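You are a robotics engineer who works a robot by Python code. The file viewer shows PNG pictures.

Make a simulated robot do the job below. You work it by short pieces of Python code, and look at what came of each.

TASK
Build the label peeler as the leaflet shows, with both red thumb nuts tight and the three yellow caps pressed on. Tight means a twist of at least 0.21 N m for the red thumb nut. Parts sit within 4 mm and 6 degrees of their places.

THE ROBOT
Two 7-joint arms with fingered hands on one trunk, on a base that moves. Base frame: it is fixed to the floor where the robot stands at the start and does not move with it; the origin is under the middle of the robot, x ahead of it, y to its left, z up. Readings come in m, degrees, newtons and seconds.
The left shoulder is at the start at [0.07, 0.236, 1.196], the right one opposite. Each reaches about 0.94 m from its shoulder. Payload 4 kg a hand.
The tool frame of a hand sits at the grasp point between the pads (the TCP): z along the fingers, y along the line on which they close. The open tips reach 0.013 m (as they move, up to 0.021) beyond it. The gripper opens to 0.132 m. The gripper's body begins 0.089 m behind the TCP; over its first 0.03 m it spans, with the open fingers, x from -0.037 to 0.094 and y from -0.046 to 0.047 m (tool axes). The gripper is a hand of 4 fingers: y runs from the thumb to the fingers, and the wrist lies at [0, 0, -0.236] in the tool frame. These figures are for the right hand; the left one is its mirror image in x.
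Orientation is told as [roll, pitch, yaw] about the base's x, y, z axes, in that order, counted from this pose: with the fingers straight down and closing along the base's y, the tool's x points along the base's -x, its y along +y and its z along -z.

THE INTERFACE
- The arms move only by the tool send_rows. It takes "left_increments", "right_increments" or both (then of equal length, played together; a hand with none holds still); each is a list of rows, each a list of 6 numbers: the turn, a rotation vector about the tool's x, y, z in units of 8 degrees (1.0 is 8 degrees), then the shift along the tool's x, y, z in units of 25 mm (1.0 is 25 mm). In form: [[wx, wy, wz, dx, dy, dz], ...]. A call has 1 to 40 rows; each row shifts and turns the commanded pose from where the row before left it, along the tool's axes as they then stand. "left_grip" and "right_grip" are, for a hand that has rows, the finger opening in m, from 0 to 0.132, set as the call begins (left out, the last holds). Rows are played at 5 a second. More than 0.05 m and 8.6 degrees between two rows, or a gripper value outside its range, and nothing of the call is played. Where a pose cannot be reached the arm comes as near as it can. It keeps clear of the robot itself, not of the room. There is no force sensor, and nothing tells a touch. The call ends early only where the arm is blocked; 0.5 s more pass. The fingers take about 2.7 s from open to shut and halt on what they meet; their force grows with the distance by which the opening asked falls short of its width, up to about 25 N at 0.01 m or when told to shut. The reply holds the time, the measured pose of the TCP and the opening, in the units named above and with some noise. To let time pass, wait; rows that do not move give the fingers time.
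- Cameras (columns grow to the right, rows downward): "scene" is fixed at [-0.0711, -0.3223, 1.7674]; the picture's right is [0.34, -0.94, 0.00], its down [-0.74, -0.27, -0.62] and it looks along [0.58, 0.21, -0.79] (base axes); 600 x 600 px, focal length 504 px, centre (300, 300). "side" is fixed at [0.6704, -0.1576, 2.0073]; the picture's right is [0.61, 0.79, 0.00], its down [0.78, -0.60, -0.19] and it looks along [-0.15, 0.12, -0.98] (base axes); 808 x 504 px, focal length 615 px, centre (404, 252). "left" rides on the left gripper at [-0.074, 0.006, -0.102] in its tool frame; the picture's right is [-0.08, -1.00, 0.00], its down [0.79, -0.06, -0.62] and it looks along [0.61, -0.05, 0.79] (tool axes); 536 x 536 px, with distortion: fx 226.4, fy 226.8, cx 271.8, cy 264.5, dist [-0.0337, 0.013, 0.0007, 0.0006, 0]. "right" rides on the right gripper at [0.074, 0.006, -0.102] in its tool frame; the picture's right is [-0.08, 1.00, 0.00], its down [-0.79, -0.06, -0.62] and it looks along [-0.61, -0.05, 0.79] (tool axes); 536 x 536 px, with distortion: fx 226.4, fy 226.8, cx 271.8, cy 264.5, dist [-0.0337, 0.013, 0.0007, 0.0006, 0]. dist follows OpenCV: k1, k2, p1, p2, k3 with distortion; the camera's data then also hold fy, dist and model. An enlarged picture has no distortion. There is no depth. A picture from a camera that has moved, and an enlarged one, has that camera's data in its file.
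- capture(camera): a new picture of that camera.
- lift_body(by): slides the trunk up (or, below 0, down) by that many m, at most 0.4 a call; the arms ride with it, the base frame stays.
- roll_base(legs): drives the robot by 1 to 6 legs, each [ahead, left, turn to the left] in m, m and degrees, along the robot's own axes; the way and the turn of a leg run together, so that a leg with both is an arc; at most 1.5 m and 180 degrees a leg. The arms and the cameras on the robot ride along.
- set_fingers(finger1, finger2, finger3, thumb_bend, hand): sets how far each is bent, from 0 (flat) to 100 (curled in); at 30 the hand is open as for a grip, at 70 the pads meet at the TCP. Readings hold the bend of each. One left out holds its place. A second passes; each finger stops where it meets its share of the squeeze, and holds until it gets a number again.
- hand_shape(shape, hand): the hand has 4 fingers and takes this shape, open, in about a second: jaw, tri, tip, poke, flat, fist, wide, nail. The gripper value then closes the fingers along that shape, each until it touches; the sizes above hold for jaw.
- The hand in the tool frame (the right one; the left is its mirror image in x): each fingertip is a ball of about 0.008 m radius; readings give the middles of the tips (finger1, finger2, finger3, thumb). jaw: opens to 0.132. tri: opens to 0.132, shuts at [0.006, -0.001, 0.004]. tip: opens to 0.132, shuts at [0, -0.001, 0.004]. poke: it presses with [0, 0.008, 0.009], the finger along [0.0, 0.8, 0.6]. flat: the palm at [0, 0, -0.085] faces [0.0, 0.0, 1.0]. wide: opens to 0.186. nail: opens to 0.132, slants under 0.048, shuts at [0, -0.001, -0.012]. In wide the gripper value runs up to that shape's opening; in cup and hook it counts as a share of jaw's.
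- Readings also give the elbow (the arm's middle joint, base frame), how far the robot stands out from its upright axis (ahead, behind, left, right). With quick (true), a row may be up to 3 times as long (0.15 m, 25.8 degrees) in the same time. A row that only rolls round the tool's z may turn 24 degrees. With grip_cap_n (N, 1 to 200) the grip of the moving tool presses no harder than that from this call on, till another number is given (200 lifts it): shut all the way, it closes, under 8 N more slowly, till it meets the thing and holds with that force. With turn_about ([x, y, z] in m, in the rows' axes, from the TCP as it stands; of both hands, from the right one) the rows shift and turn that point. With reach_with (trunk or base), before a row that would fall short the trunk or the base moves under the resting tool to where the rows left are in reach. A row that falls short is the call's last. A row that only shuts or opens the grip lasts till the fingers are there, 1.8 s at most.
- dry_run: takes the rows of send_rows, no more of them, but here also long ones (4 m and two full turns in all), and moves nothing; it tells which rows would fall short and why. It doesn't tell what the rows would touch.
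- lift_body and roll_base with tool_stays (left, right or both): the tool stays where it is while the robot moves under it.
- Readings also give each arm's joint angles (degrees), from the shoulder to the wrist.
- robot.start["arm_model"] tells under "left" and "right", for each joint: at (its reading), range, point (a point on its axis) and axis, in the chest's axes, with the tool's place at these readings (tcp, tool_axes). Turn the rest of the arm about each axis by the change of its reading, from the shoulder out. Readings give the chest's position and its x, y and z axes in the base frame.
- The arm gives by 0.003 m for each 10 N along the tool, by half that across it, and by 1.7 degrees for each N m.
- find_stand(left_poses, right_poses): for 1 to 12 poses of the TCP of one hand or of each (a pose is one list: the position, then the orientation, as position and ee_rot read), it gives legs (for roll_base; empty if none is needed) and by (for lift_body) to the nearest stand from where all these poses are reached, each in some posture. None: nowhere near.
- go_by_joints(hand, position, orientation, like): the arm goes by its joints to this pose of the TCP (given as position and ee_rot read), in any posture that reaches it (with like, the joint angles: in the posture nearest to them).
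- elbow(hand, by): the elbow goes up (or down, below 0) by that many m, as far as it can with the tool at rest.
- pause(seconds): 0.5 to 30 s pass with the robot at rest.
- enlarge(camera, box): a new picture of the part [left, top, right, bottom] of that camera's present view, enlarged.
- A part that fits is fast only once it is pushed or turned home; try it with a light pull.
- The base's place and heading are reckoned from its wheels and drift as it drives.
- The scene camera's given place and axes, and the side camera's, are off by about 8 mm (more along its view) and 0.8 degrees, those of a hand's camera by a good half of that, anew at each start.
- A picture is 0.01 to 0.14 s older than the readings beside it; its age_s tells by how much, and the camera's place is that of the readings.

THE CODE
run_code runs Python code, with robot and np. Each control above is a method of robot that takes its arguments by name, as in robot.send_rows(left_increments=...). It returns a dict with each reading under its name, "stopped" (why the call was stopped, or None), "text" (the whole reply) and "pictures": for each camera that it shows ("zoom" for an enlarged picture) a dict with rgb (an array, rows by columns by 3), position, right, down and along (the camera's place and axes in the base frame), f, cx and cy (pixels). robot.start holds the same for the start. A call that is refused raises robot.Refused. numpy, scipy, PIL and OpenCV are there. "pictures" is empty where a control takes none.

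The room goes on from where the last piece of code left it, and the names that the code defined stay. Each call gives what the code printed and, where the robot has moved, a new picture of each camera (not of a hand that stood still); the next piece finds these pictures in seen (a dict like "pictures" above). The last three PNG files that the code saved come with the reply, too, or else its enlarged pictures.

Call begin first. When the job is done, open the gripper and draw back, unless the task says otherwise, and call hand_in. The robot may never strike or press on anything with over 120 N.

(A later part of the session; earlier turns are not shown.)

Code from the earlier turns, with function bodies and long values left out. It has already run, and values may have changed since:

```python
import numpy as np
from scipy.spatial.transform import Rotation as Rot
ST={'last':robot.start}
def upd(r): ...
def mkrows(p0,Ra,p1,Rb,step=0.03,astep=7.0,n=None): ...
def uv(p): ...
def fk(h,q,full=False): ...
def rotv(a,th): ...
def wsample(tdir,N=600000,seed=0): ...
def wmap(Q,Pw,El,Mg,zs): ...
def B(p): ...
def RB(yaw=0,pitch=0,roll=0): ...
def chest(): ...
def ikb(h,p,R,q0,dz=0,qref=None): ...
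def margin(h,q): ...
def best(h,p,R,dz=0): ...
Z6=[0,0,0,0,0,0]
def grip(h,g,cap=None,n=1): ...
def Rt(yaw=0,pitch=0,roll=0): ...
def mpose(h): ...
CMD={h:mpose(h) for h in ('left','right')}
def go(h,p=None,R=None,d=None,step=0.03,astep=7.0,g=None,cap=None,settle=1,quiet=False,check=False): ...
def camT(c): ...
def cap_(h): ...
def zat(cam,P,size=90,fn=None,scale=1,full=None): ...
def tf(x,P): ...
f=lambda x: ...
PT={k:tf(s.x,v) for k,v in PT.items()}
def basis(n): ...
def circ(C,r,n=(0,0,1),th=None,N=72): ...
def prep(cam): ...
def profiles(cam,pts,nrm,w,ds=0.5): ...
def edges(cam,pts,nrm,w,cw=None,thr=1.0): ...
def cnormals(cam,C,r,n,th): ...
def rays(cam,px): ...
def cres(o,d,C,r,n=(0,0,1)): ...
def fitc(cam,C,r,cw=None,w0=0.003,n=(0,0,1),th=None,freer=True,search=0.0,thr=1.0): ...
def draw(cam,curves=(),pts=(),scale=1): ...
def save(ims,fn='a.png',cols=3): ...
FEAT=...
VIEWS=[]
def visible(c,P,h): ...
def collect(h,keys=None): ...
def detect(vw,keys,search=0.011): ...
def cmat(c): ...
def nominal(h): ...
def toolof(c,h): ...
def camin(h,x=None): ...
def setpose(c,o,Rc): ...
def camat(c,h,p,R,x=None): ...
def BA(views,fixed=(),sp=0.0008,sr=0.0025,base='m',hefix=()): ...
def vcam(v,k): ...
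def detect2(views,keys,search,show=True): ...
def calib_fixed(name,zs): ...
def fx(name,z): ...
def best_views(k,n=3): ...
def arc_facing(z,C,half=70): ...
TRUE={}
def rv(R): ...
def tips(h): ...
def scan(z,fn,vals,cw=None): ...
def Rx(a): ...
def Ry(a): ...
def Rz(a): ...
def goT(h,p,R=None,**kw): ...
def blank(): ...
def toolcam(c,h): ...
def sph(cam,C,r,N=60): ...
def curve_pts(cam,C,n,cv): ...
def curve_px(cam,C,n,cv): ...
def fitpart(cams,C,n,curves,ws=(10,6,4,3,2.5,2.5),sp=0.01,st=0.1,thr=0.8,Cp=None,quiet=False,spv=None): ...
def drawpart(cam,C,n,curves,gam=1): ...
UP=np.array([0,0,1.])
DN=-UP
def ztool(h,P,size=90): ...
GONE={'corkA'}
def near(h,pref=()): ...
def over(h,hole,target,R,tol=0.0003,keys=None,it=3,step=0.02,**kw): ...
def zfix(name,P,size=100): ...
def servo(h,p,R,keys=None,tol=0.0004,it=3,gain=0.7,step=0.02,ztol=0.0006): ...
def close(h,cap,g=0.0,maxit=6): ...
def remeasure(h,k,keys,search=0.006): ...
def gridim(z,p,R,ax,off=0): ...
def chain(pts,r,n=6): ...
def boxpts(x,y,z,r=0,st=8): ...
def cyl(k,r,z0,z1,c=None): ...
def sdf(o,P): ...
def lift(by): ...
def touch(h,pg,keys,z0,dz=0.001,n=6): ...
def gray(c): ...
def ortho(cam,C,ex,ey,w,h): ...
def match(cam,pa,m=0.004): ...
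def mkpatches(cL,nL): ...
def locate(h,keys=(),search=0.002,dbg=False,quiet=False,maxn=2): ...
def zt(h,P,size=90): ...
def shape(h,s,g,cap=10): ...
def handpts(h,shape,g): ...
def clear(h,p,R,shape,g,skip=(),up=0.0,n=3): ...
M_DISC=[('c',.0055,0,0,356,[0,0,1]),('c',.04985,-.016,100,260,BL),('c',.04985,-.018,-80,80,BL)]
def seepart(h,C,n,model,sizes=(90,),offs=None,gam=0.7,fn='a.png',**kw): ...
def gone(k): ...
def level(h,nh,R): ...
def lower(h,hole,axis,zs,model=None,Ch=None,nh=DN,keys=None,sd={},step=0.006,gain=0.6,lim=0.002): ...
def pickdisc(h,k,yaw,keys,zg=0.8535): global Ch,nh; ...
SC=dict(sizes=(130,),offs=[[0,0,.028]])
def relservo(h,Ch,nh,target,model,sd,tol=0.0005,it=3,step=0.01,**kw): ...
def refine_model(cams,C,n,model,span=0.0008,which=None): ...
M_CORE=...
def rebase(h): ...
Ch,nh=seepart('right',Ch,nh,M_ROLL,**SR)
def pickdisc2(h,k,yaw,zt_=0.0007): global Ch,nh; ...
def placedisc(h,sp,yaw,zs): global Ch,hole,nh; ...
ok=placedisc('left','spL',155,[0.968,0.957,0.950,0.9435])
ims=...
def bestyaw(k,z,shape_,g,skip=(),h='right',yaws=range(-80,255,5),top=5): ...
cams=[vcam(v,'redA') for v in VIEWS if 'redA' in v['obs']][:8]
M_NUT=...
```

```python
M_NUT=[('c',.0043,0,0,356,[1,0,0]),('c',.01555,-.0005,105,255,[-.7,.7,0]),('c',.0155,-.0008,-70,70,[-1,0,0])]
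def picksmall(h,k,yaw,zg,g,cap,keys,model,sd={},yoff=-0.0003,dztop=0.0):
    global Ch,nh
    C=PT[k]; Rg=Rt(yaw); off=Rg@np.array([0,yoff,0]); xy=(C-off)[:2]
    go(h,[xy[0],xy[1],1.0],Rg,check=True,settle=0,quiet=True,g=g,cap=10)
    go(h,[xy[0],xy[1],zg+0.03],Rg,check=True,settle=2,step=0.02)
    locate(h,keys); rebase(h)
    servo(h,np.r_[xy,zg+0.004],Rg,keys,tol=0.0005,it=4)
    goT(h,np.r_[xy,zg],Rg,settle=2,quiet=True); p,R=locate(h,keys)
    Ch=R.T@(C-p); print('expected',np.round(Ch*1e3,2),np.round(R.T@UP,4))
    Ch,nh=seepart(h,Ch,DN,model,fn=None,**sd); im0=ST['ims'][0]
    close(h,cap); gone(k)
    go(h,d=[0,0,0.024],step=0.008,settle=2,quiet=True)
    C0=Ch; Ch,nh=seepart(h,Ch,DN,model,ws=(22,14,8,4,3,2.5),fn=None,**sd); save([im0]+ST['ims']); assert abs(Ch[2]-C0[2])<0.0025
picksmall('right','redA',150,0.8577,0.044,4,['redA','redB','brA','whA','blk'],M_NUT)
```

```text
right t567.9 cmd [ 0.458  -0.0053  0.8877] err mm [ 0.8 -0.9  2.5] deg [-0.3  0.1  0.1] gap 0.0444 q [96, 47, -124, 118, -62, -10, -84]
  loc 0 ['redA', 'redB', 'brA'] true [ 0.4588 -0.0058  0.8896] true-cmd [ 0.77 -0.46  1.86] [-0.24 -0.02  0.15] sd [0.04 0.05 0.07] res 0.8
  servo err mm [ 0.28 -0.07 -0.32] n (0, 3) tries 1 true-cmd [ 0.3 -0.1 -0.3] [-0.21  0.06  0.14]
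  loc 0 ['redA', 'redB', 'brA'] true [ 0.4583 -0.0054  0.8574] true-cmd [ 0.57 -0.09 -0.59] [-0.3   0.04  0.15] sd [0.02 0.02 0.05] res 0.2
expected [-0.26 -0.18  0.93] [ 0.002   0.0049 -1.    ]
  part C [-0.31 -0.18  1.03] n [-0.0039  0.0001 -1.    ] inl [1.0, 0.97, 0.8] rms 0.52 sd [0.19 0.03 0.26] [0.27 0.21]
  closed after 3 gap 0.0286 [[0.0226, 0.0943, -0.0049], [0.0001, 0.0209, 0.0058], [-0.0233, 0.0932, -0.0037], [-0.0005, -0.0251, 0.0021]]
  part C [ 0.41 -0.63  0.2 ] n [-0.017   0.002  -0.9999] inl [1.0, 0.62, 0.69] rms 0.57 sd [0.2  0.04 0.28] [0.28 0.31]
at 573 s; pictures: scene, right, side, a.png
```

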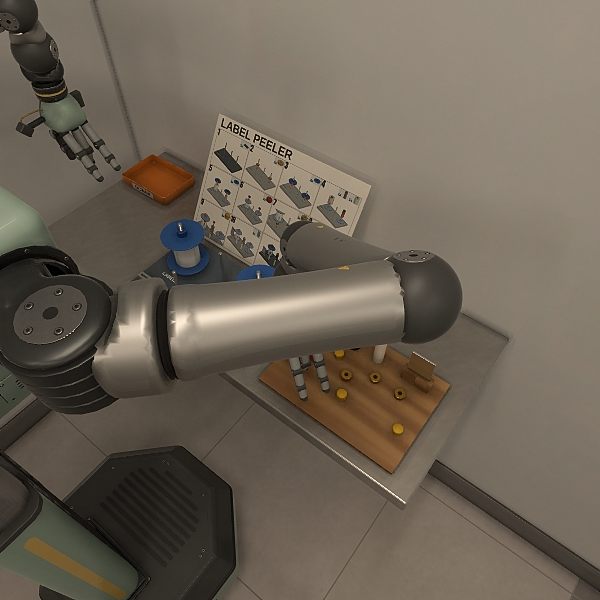

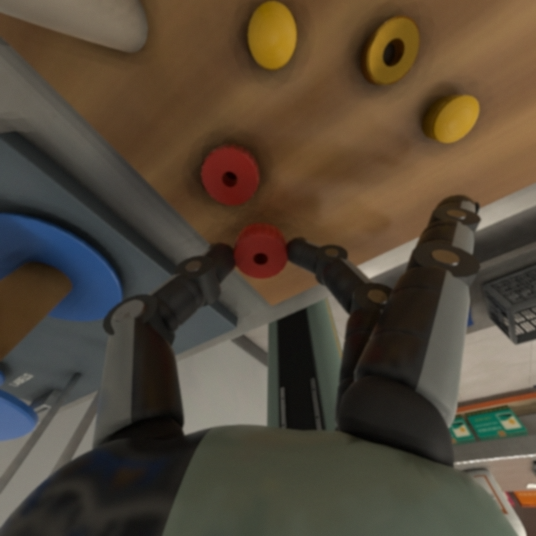

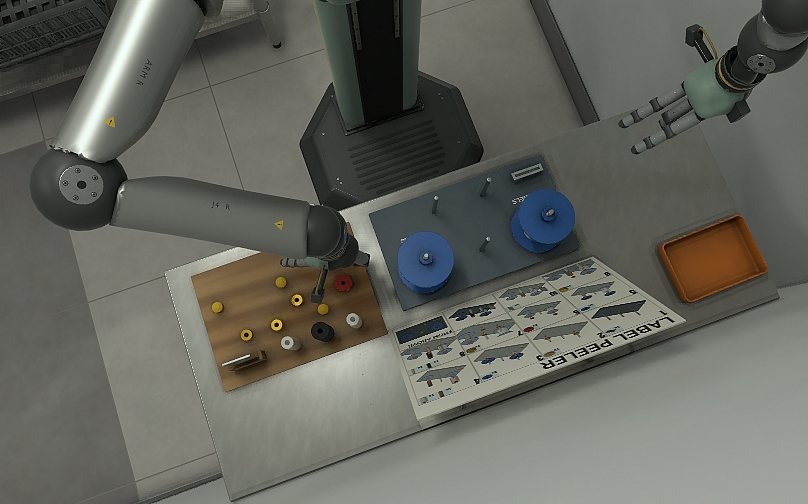

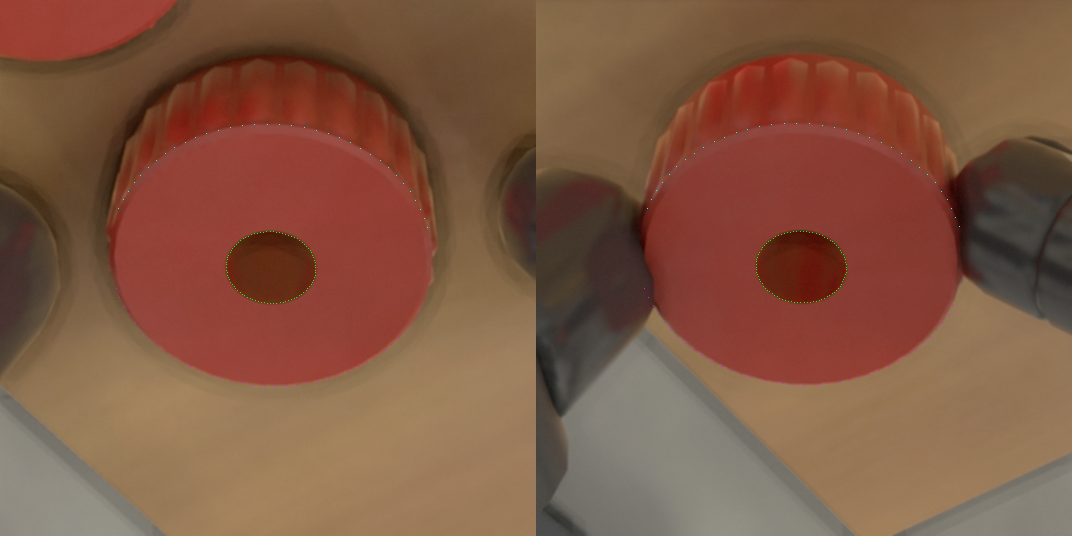

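```python
RED=[-.7,.7,0]
M_NUT=[('c',.0043,0,0,356,[1,0,0]),('c',.01555,-.0005,112,248,RED),('c',.0155,-.0008,-65,65,[-1,0,0])]
SN=dict(spv=[.01,.01,.0003],st=0.01)
Ch,nh=seepart('right',np.array([-0.0002,-0.0006,0.0009]),DN,M_NUT,**SN)
go('right',d=[0,0,0.14],step=0.02,settle=0,quiet=True)
go('right',[PT['spR'][0],PT['spR'][1],1.015],Rt(0),step=0.02,astep=7,settle=2,check=True)
locate('right',near('right')); rebase('right'); Ch,nh=seepart('right',Ch,nh,M_NUT,**SN)
hole=Ch-nh*0.014; Rp=level('right',nh,Rt(0))
e=over('right',hole,PT['spR']+[0,0,0.002],Rp,tol=0.0005,it=5)
C2,n2=seepart('right',Ch,nh,M_NUT,**SN)
assert np.linalg.norm(C2-Ch)<0.0008
ok=lower('right',hole,PT['spR'],[0.9775,0.975,0.9725],M_NUT,Ch,nh,gain=0.5,step=0.003,lim=0.001)
```

```text
part C [-0.02 -0.7   0.83] n [-0.0072 -0.0002 -1.    ] inl [0.98, 0.79, 0.59] rms 0.56 sd [0.15 0.03 0.21] [0.21 0.26]
right t580.4 cmd [0.5247 0.1418 1.015 ] err mm [ 1.4 -0.2 -1.2] deg [0.  0.  0.2] gap 0.0282 q [105, 24, -112, 108, -71, 8, 82]
  loc 23 ['pinR'] true [0.5253 0.1428 1.0144] true-cmd [ 0.59  0.96 -0.6 ] [0.   0.04 0.12] sd [0.09 0.06 0.13] res 1.2
  part C [-0.02 -0.74  0.79] n [-0.0054  0.0037 -1.    ] inl [1.0, 0.71, 0.97] rms 0.44 sd [0.13 0.03 0.18] [0.21 0.23]
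  over: err mm [ 0.1  -1.34  0.38] n (18, 1) true-cmd [ 0.1 -1.4  0.4] [ 0.03  0.05 -0.37]
  over: err mm [ 0.52 -0.06  0.37] n (19, 1) true-cmd [ 0.6 -1.4  0.7] [ 0.08  0.04 -0.35]
  over: err mm [-0.02 -0.35 -0.45] n (19, 1) true-cmd [ 0.6 -1.8  0.3] [ 0.07  0.02 -0.34]
  part C [-0.05 -0.74  0.84] n [-0.0051  0.0047 -1.    ] inl [1.0, 0.82, 1.0] rms 0.46 sd [0.13 0.03 0.18] [0.21 0.22]
z 0.9775 err mm [-0.22  0.85 -0.32] n (17, 1) true-cmd [ 0.4 -0.7 -0. ] gap 0.0282
  part C [-0.08 -0.77  0.77] n [-0.0069  0.0074 -0.9999] inl [1.0, 0.82, 1.0] rms 0.46 sd [0.16 0.03 0.23] [0.25 0.23]
z 0.9750 err mm [-0.41  0.82 -0.54] n (17, 1) true-cmd [ 0.1 -0.3 -0.6] gap 0.0282
  part C [-0.06 -0.81  0.84] n [ 0.0012  0.0059 -1.    ] inl [1.0, 0.94, 1.0] rms 0.45 sd [0.16 0.03 0.23] [0.25 0.23]
z 0.9725 err mm [-0.13  0.47 -0.22] n (18, 1) true-cmd [ 0.2 -0.3 -0.8] gap 0.0282
  part C [-0.05 -0.79  0.82] n [-0.0045  0.0051 -1.    ] inl [1.0, 0.94, 1.0] rms 0.44 sd [0.15 0.03 0.22] [0.25 0.21]
at 585 s; pictures: scene, right, side, a.png
```

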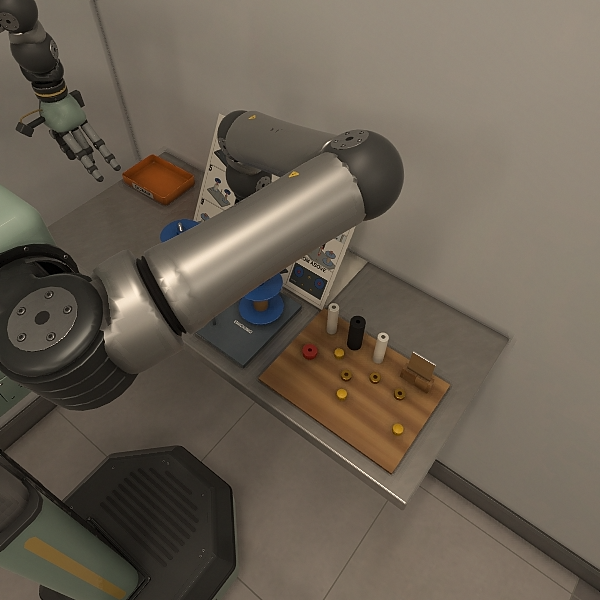

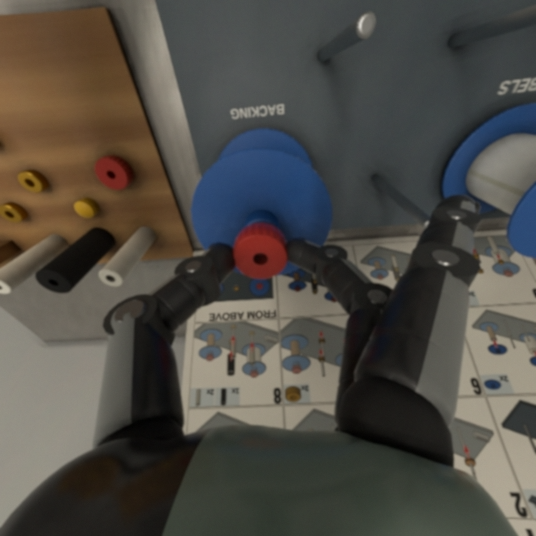

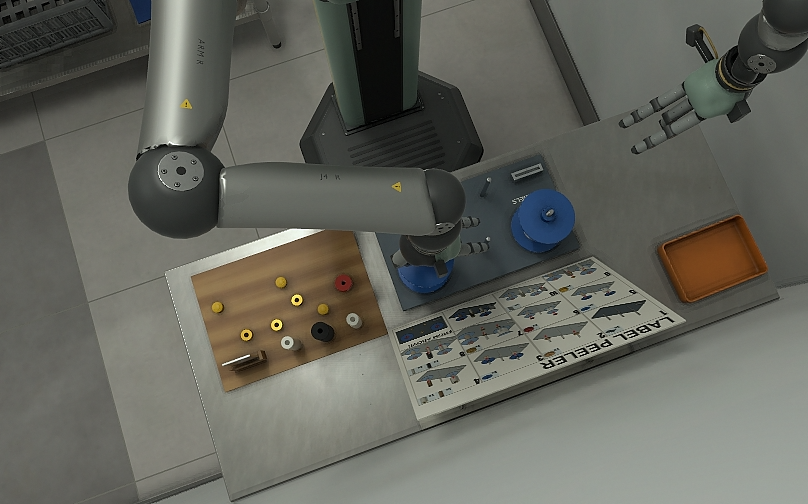

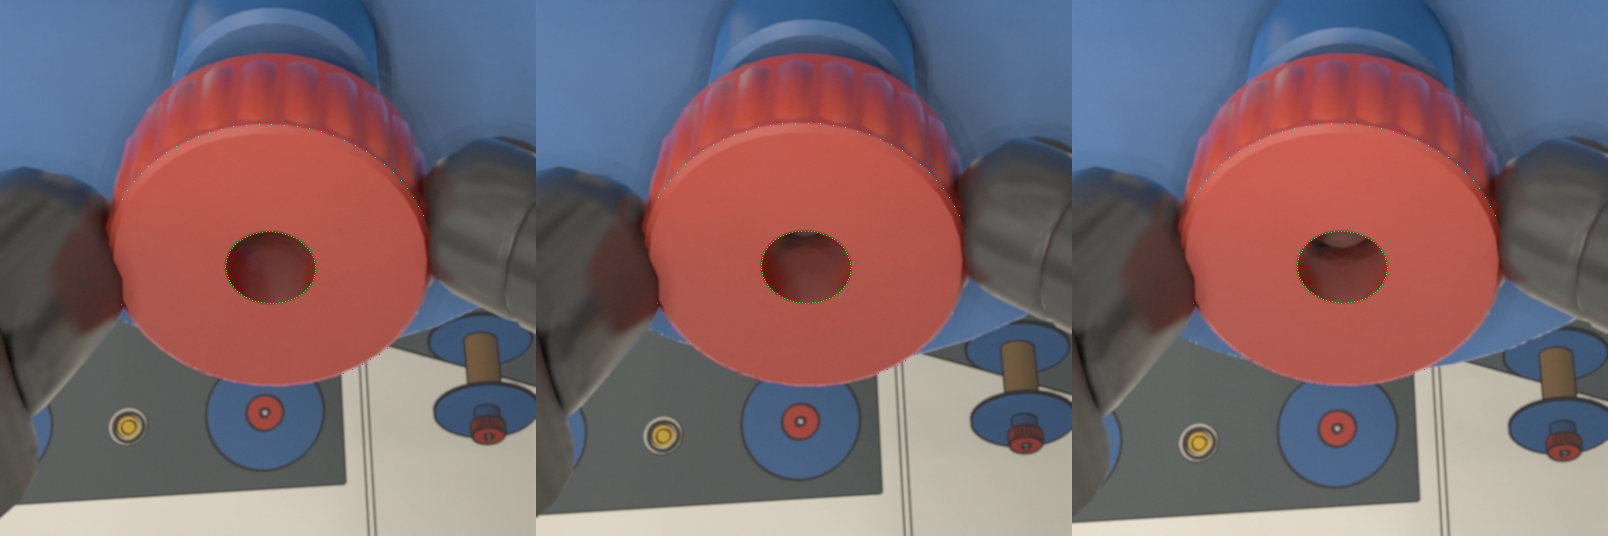

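```python
ims=[]
for zz in (0.9705,0.9685,0.9665,0.9645,0.9625,0.9610):
    p,Rm=TRUE['right']; e=p+Rm@hole-np.r_[PT['spR'][:2],zz]
    go('right',d=[-e[0]*.4,-e[1]*.4,-min(e[2],0.0025)],step=0.003,settle=1,quiet=True)
    p,Rm=locate('right',near('right'),quiet=True); C2,n2=seepart('right',Ch,nh,M_NUT,fn=None,quiet=True); ims.append(ST['ims'][0])
    bot=p+Rm@(C2-n2*0.014); print('aim %.4f'%zz,'nut bottom',np.round(bot,4),'in hand',np.round(C2*1e3,2),np.round(n2,3),'true-cmd',np.round((p-CMD['right'][0])*1e3,1),tips('right')[[1,3]].tolist())
    if bot[2]>zz+0.0013: break
save(ims)
```

```text
aim 0.9705 nut bottom [0.5247 0.1418 0.971 ] in hand [-0.06 -0.79  0.83] [-0.005  0.005 -1.   ] true-cmd [ 0.2 -0.5 -0.2] [[0.0, 0.0192, 0.0059], [-0.0005, -0.0251, 0.0021]]
aim 0.9685 nut bottom [0.525  0.1423 0.9684] in hand [-0.02 -0.81  0.81] [-0.018  0.006 -1.   ] true-cmd [ 0.7 -0.  -0.4] [[-0.0003, 0.0213, 0.0055], [0.0001, -0.0242, 0.0034]]
aim 0.9665 nut bottom [0.5245 0.1421 0.9665] in hand [-0.02 -0.23  0.98] [-0.012  0.02  -1.   ] true-cmd [ 0.4 -0.4 -0.2] [[-0.0003, 0.0213, 0.0055], [0.0001, -0.0242, 0.0034]]
aim 0.9645 nut bottom [0.5245 0.1418 0.965 ] in hand [ 0.13 -0.68  0.8 ] [-0.012  0.005 -1.   ] true-cmd [ 0.5 -0.4  0.2] [[-0.0003, 0.0213, 0.0055], [0.0001, -0.0242, 0.0034]]
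aim 0.9625 nut bottom [0.5246 0.1418 0.9649] in hand [ 0.14 -0.78 -0.12] [-0.012  0.005 -1.   ] true-cmd [ 0.5 -0.3  1.7] [[-0.0004, 0.0198, 0.005], [0.0001, -0.0242, 0.0034]]
at 588 s; pictures: scene, right, side, a.png
```

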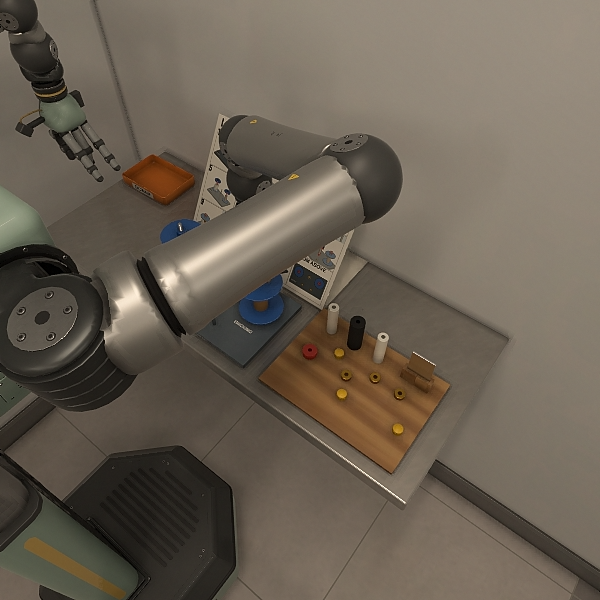

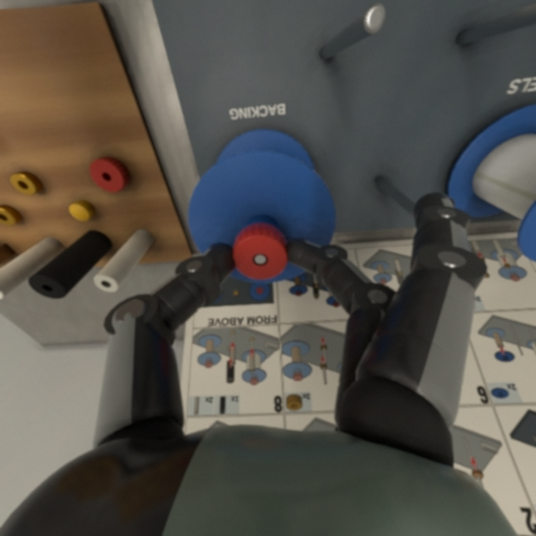

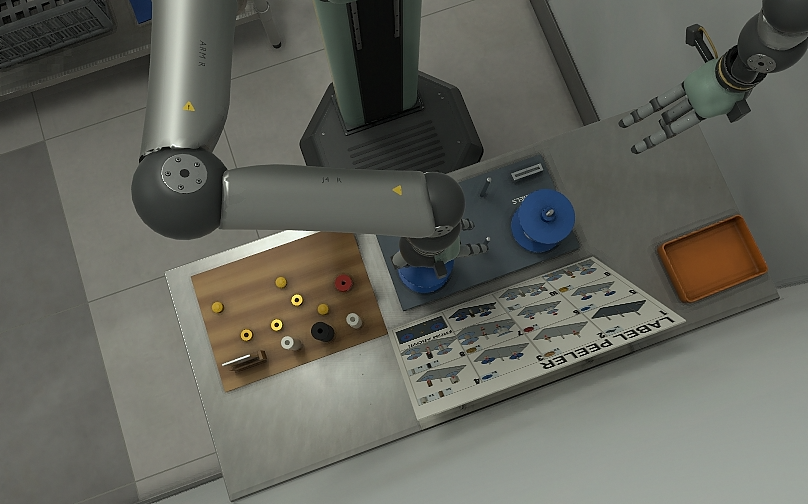

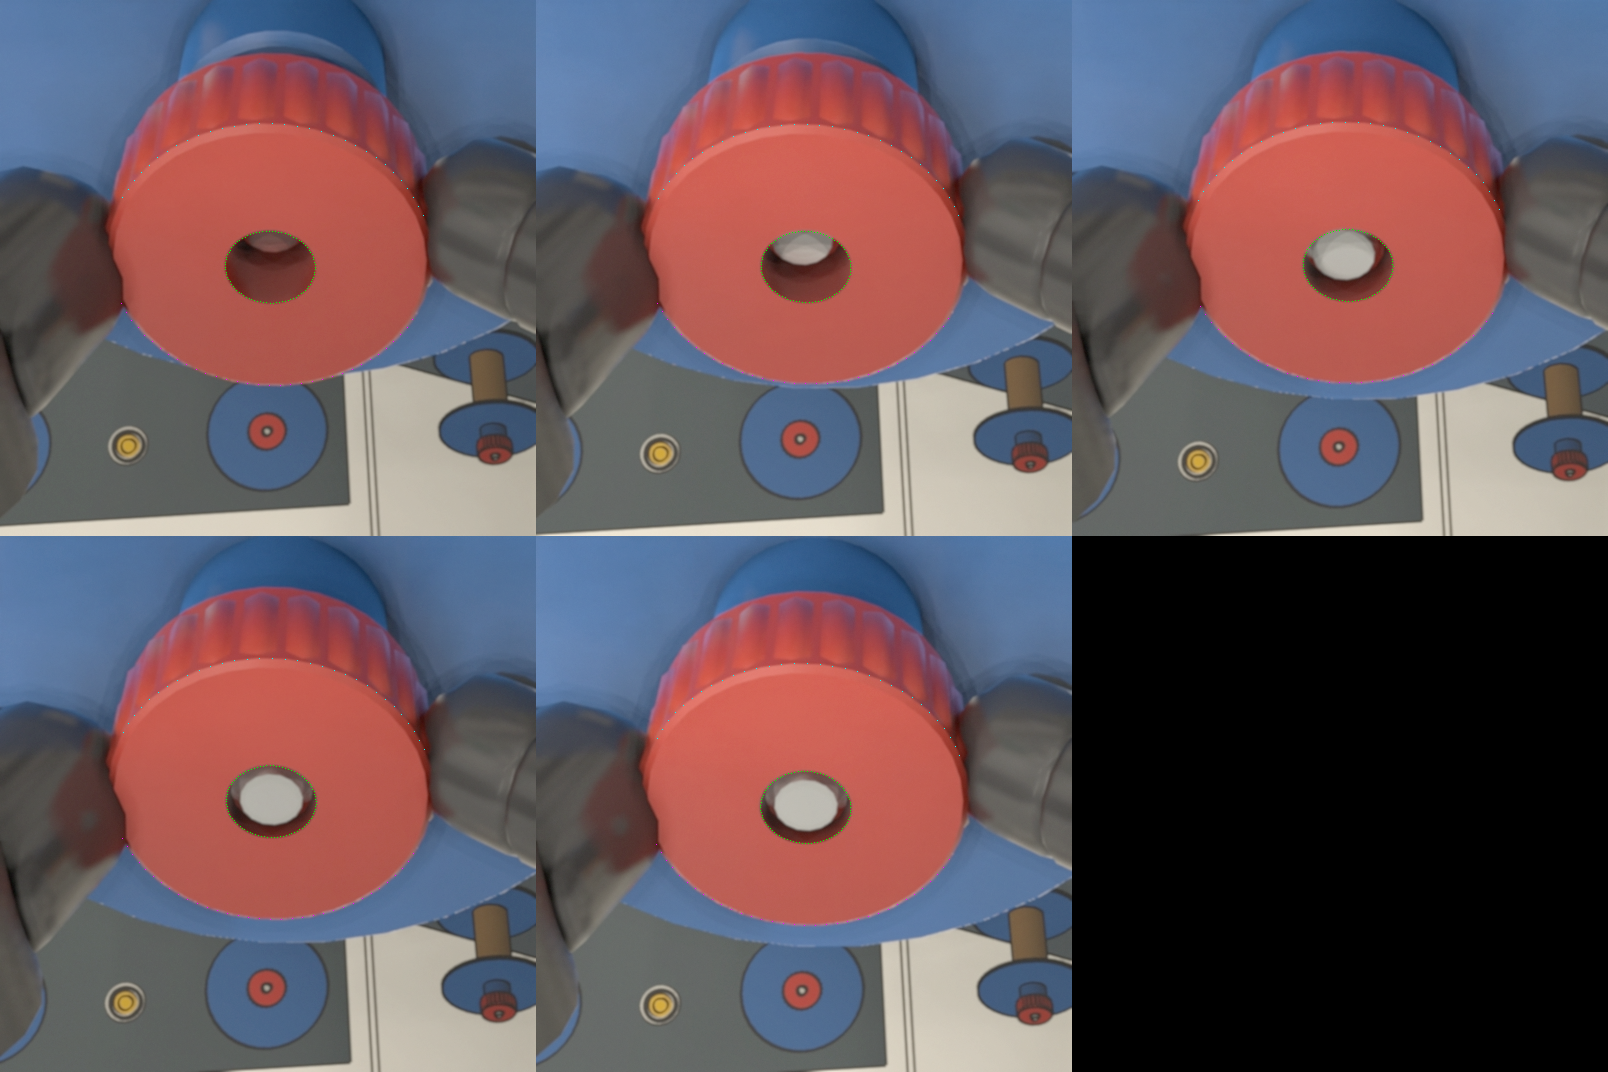

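```python
print(M_CORE, SC)
print({k:FEAT[k] for k in ['brA','whA','blk','pinR','spR','redB']})
r=robot.capture(camera='right'); 
z=ztool('right',np.array([0,0,0.006]),110)
from PIL import Image
Image.fromarray(r['pictures']['right']['rgb']).save('b.png')
Image.fromarray(z['rgb']).save('a.png')
```

```text
[('c', 0.01258, 0, 0, 356, [0.33, 0.33, 0.33]), ('c', 0.01595, -0.0004, 100, 260, None), ('c', 0.01594, -0.0799, -70, 70, None), ('l', 0.01594, -0.078, -0.002, 1, None), ('l', 0.01594, -0.078, -0.002, -1, None)] {'sizes': (130,), 'offs': [[0, 0, 0.028]]}
{'brA': (0.0045, [0.33, 0.33, 0.33]), 'whA': (0.0045, [0.33, 0.33, 0.33]), 'blk': (0.0045, [0.33, 0.33, 0.33]), 'pinR': (0.00395, [-0.33, -0.33, -0.33]), 'spR': (0.003, None), 'redB': (0.0043, [1, 0, 0])}
at 588 s; pictures: b.png, a.png
```

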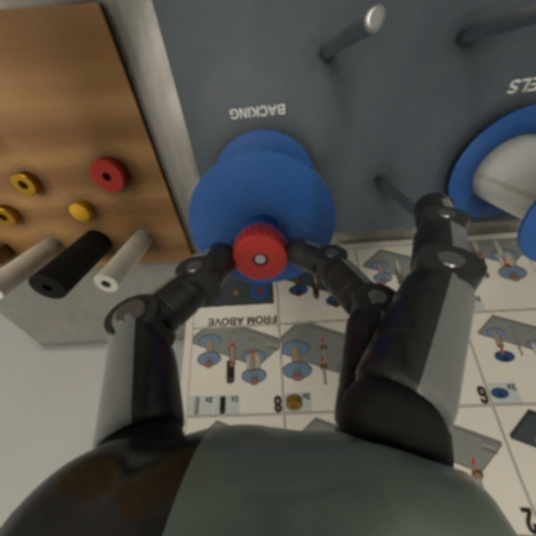

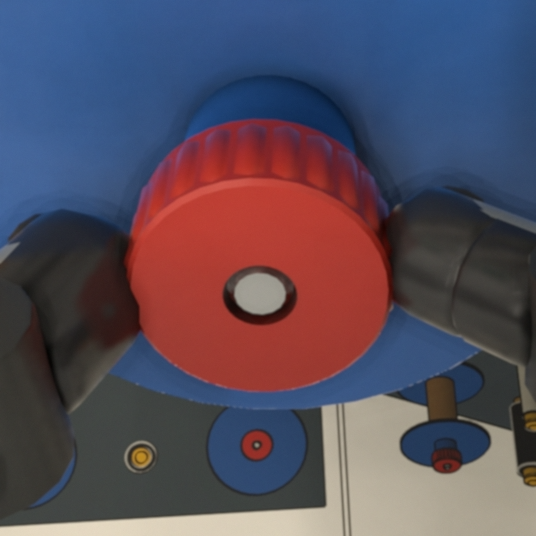

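```python
def yawof(R): 
    x=-R[:,0]; return np.degrees(np.arctan2(x[1],x[0]))
def turn(h,ang,dz=0.0,piv=(0,-0.0007,0),astep=8.0,g=None,cap=None,settle=1,quiet=False):
    """rotate about the vertical through the tool-frame point piv; ang>0 = counter-clockwise from above"""
    p0,Ra=CMD[h]; c=p0+Ra@np.array(piv); n=int(np.ceil(abs(ang)/astep-1e-6)); rows=[]; p,R=p0,Ra
    for i in range(1,n+1):
        Q=Rot.from_rotvec([0,0,np.radians(ang*i/n)]).as_matrix(); p2=c+Q@(p0-c)+[0,0,dz*i/n]; R2=Q@Ra
        rows+=mkrows(p,R,p2,R2,n=1); p,R=p2,R2
    rows+=[Z6]*settle
    while rows:
        kw={h+'_increments':rows[:40]}; rows=rows[40:]
        if g is not None: kw[h+'_grip']=float(g); g=None
        if cap: kw['grip_cap_n']=cap
        r=upd(robot.send_rows(**kw))
        if r['stopped'] or 'out of reach' in r['text']:
            print('!!',r['stopped'],[l for l in r['text'].split('\n') if 'reach' in l or 'block' in l]); CMD[h]=mpose(h); print(CMD[h][0]); raise RuntimeError('stopped')
    CMD[h]=(p,R); pm,Rm=mpose(h); er=np.degrees(Rot.from_matrix(Rm@R.T).as_rotvec())
    if not quiet: print(h,'t%.1f'%r['t'],'yaw %.1f'%yawof(R),'cmd',p,'err mm',np.round((pm-p)*1e3,1),'deg',np.round(er,1),'gap',r[h+'_finger_gap'],'q',np.round(r[h+'_joint angles']).astype(int).tolist())
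    return r
GONE.add('spR')
h='right'
def nutlook(h,C0,fn=None):
    global Ch,nh
    p,R=locate(h,near(h),maxn=3)
    Ch,nh=seepart(h,C0,R.T@UP,M_NUT,ws=(22,14,8,4,3,2.5),fn=fn,**dict(spv=[0.01,0.01,0.003],st=0.01))
    print('   nut top true',np.round(p+R@Ch,4)); return ST['ims'][0]
ims=[nutlook(h,Ch)]
for i in range(2):
    turn(h,-38,0); ims.append(nutlook(h,Ch)); print(tips(h).tolist())
save(ims)
```

```text
loc 18 ['whA', 'redB'] true [0.5248 0.1426 0.9787] true-cmd [ 0.57 -0.34  1.66] [ 0.05 -0.04 -0.34] sd [0.07 0.08 0.07] res 1.2
  part C [ 0.12 -0.79 -0.09] n [-0.0111  0.0049 -0.9999] inl [1.0, 0.97, 1.0] rms 0.38 sd [0.14 0.03 0.2 ] [0.22 0.18]
   nut top true [0.5247 0.1418 0.9788]
right t589.7 yaw -38.0 cmd [0.5247 0.1428 0.9771] err mm [0.6 0.1 1.2] deg [ 0.2 -0.1 -0.2] gap 0.0287 q [101, 24, -113, 106, -69, 4, 119]
  loc 8 ['pinB', 'whA', 'redB'] true [0.525  0.1424 0.9781] true-cmd [ 0.35 -0.32  1.01] [ 0.16 -0.13 -0.21] sd [0.05 0.09 0.09] res 2.3
  part C [-0.07 -0.62 -0.56] n [-0.0104  0.0069 -0.9999] inl [1.0, 0.97, 1.0] rms 0.36 sd [0.15 0.03 0.21] [0.22 0.18]
   nut top true [0.5247 0.1419 0.9786]
[[0.0241, 0.0856, -0.0003], [0.001, 0.0215, 0.0042], [-0.0233, 0.0932, -0.0037], [0.0001, -0.0242, 0.0034]]
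right t591.1 yaw -76.0 cmd [0.5249 0.1424 0.9771] err mm [1.6 0.1 0.8] deg [-0.1 -0.1 -0.4] gap 0.0286 q [98, 24, -109, 106, -73, 2, 156]
  loc 6 ['pinR', 'whA', 'redB'] true [0.5252 0.1425 0.9781] true-cmd [0.3  0.16 1.07] [ 0.   -0.2  -0.37] sd [0.1  0.04 0.07] res 2.0
  part C [-0.6  -0.71 -0.42] n [-0.0108  0.0087 -0.9999] inl [1.0, 0.97, 0.75] rms 0.40 sd [0.17 0.03 0.23] [0.24 0.19]
   nut top true [0.5247 0.1418 0.9785]
[[0.0241, 0.0856, -0.0003], [0.001, 0.0215, 0.0042], [-0.0233, 0.0932, -0.0037], [0.0001, -0.0242, 0.0034]]
at 591 s; pictures: scene, right, side, a.png
```

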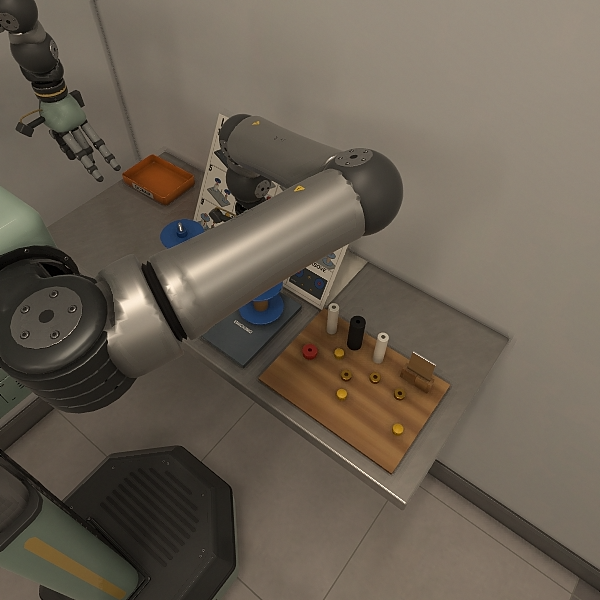

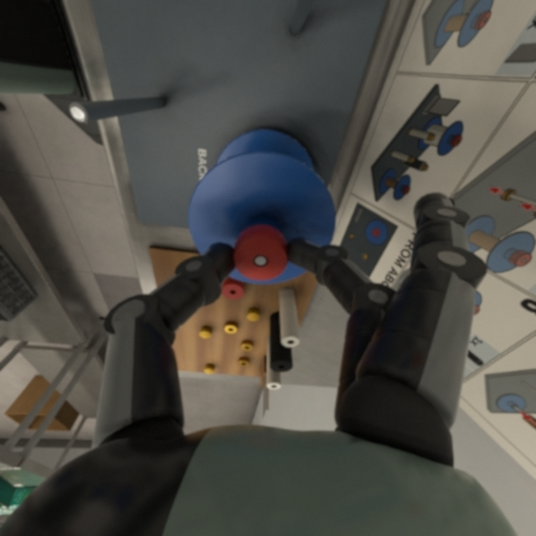

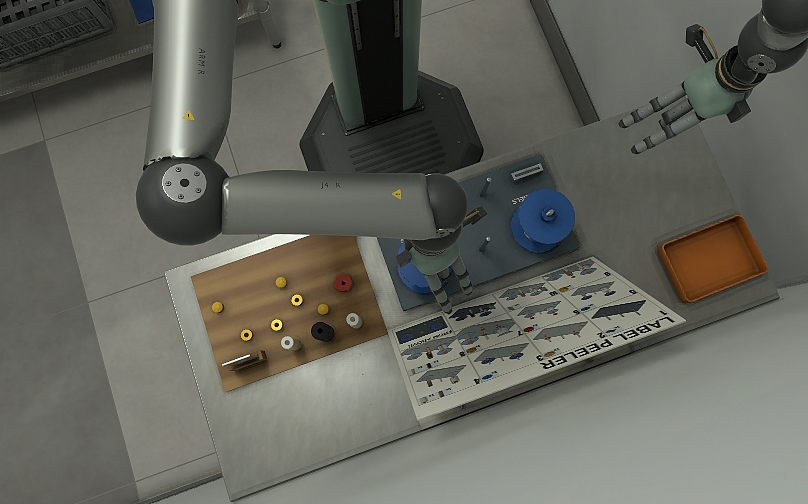

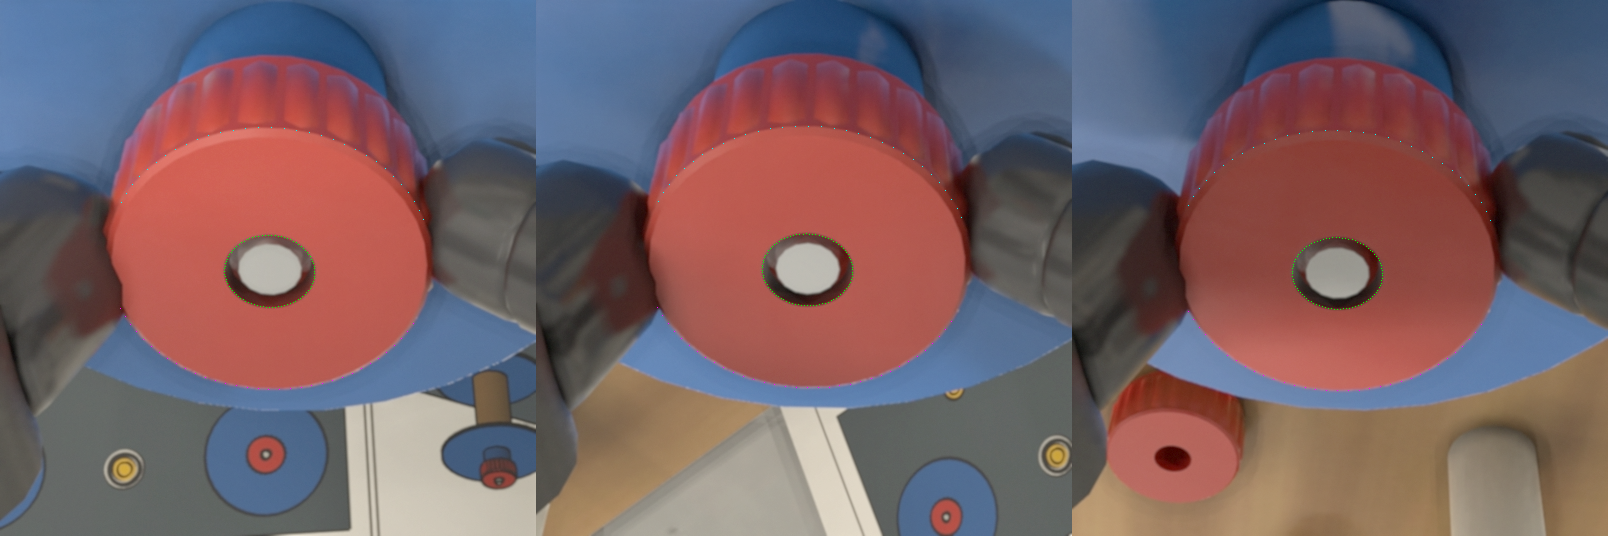

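```python
h='right'
cyl('redA',0.0158,0.9604,0.979,PT['spR'])
print([ (y,clear(h,np.r_[PT['spR'][:2],0.972],Rt(y),'tip',0.046,skip=('redA','spR'),n=1)[0]) for y in range(-80,250,30)])
YAW={'right':yawof(CMD[h][1])}
TGT=np.array([0,-0.0007,-0.002])
def regrip(h,yaw,cap,tgt=TGT):
    global Ch,nh
    grip(h,0.047,cap=10); grip(h,0.047,n=2)
    turn(h,yaw-YAW[h],piv=(0,-0.0007,0),astep=8.4); YAW[h]=yaw
    im=nutlook(h,Ch)
    for i in range(2):
        e=Ch-tgt
        if np.linalg.norm(e[:2])<0.0004 and abs(e[2])<0.0006: break
        go(h,d=CMD[h][1]@e*(0.8),step=0.005,settle=2,quiet=True); im=nutlook(h,Ch-0.8*e)
    close(h,cap); return im
def cw(h,ang,pitch=0.00125,**kw):
    r=turn(h,-ang,dz=-pitch*ang/360,**kw); YAW[h]-=ang; return r
ims=[regrip(h,245,5)]
ims.append(nutlook(h,Ch))
for i in range(4):
    cw(h,81); ims.append(nutlook(h,Ch))
save(ims)
```

```text
[(-80, ('uR', 11.5)), (-50, ('uR', 11.5)), (-20, ('uR', 11.5)), (10, ('uR', 11.5)), (40, ('uR', 11.5)), (70, ('uR', 11.5)), (100, ('uR', 11.5)), (130, ('uR', 11.5)), (160, ('uR', 11.5)), (190, ('uR', 11.5)), (220, ('uR', 11.5))]
right t601.4 yaw -115.0 cmd [0.5249 0.1419 0.9771] err mm [-0.2 -1.5  0. ] deg [-0.3  0.  -0.2] gap 0.047 q [114, 16, -132, 108, -51, 12, -157]
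  loc 4 ['pinR', 'redB', 'brA'] true [0.5249 0.1419 0.9772] true-cmd [-0.04 -0.03  0.17] [-0.24 -0.09 -0.14] sd [0.13 0.06 0.07] res 1.5
  part C [-0.15 -0.16 -1.27] n [-0.0121  0.0063 -0.9999] inl [1.0, 1.0, 0.91] rms 0.35 sd [0.15 0.03 0.2 ] [0.22 0.18]
   nut top true [0.5246 0.1418 0.9785]
  loc 5 ['pinR', 'redB', 'brA'] true [0.5254 0.1423 0.9766] true-cmd [0.11 0.72 0.11] [-0.19 -0.07 -0.4 ] sd [0.12 0.05 0.06] res 1.4
  part C [-3.52 -0.81  0.98] n [-0.0157  0.0048 -0.9999] inl [0.11, 0.74, 1.0] rms 0.58 sd [0.19 0.04 0.27] [0.26 0.23]
   nut top true [0.5231 0.1395 0.9756]
  loc 4 ['pinR', 'redB', 'brA'] true [0.5246 0.1389 0.9738] true-cmd [ 0.66 -0.17 -0.27] [-0.17  0.02 -0.44] sd [0.13 0.05 0.06] res 0.8
  part C [ 2.63 -1.   -4.69] n [-0.011   0.0052 -0.9999] inl [1.0, 1.0, 0.88] rms 0.38 sd [0.14 0.03 0.2 ] [0.22 0.17]
   nut top true [0.5249 0.1418 0.9785]
  closed after 3 gap 0.0254 [[0.0233, 0.0905, -0.0023], [-0.0006, 0.0193, 0.0047], [-0.0236, 0.0819, 0.0023], [0.0002, -0.0248, 0.004]]
  loc 4 ['pinR', 'redB', 'brA'] true [0.5244 0.1394 0.9739] true-cmd [ 0.38  0.29 -0.21] [-0.19  0.   -0.43] sd [0.13 0.05 0.06] res 0.9
  part C [ 2.38 -0.53 -4.69] n [-0.012   0.0051 -0.9999] inl [1.0, 1.0, 0.94] rms 0.39 sd [0.14 0.03 0.2 ] [0.22 0.18]
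   nut top true [0.5249 0.1418 0.9786]
right t608.6 yaw 164.0 cmd [0.5231 0.1387 0.9738] err mm [-0.9  0.6  0.9] deg [ 0.2 -0.2 -0.5] gap 0.0245 q [107, 21, -122, 107, -61, 8, -80]
  loc 6 ['pinB', 'redB'] true [0.5226 0.1406 0.9743] true-cmd [-0.58  1.86  0.45] [ 0.09 -0.26 -0.22] sd [0.1  0.11 0.06] res 1.2
  part C [ 1.74 -1.78 -3.98] n [-0.0057 -0.0011 -1.    ] inl [1.0, 0.94, 0.88] rms 0.44 sd [0.16 0.03 0.22] [0.23 0.19]
   nut top true [0.5247 0.1418 0.9783]
right t611.3 yaw 83.0 cmd [0.5226 0.1395 0.9735] err mm [ 1.1  0.7 -0.1] deg [ 0.3 -0.1 -0.3] gap 0.0244 q [100, 25, -113, 106, -69, 4, -2]
  loc 20 ['spL'] true [0.5242 0.1413 0.9742] true-cmd [1.59 1.82 0.61] [ 0.19 -0.17 -0.27] sd [0.14 0.1  0.14] res 1.4
  part C [-0.63 -0.46 -3.76] n [-0.0132  0.0014 -0.9999] inl [0.97, 0.91, 0.97] rms 0.45 sd [0.16 0.03 0.22] [0.23 0.19]
   nut top true [0.5248 0.1418 0.9779]
right t613.9 yaw 2.0 cmd [0.5233 0.1401 0.9733] err mm [ 0.5 -0.3  0. ] deg [ 0.1 -0.5 -0.2] gap 0.0245 q [98, 25, -110, 107, -71, 2, 78]
  loc 16 ['pinR', 'whA'] true [0.5238 0.1406 0.9741] true-cmd [0.5  0.55 0.85] [ 0.21 -0.36 -0.19] sd [0.05 0.06 0.07] res 1.1
  part C [-0.97  1.19 -3.63] n [-0.0166  0.0077 -0.9998] inl [1.0, 1.0, 1.0] rms 0.40 sd [0.15 0.03 0.2 ] [0.21 0.17]
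   nut top true [0.5247 0.1418 0.9778]
right t616.6 yaw -79.0 cmd [0.524  0.1395 0.973 ] err mm [0.4 1.8 1.3] deg [ 0.  -0.1 -0.3] gap 0.025 q [97, 25, -109, 106, -73, 1, 159]
  loc 4 ['pinR', 'whA', 'redB'] true [0.5241 0.1414 0.9738] true-cmd [0.08 1.92 0.86] [ 0.07 -0.17 -0.24] sd [0.1  0.04 0.07] res 1.4
  part C [ 0.16  0.73 -3.68] n [-0.01    0.008  -0.9999] inl [0.91, 1.0, 0.84] rms 0.49 sd [0.17 0.03 0.23] [0.24 0.19]
   nut top true [0.5248 0.1418 0.9775]
at 617 s; pictures: scene, right, side, a.png
```

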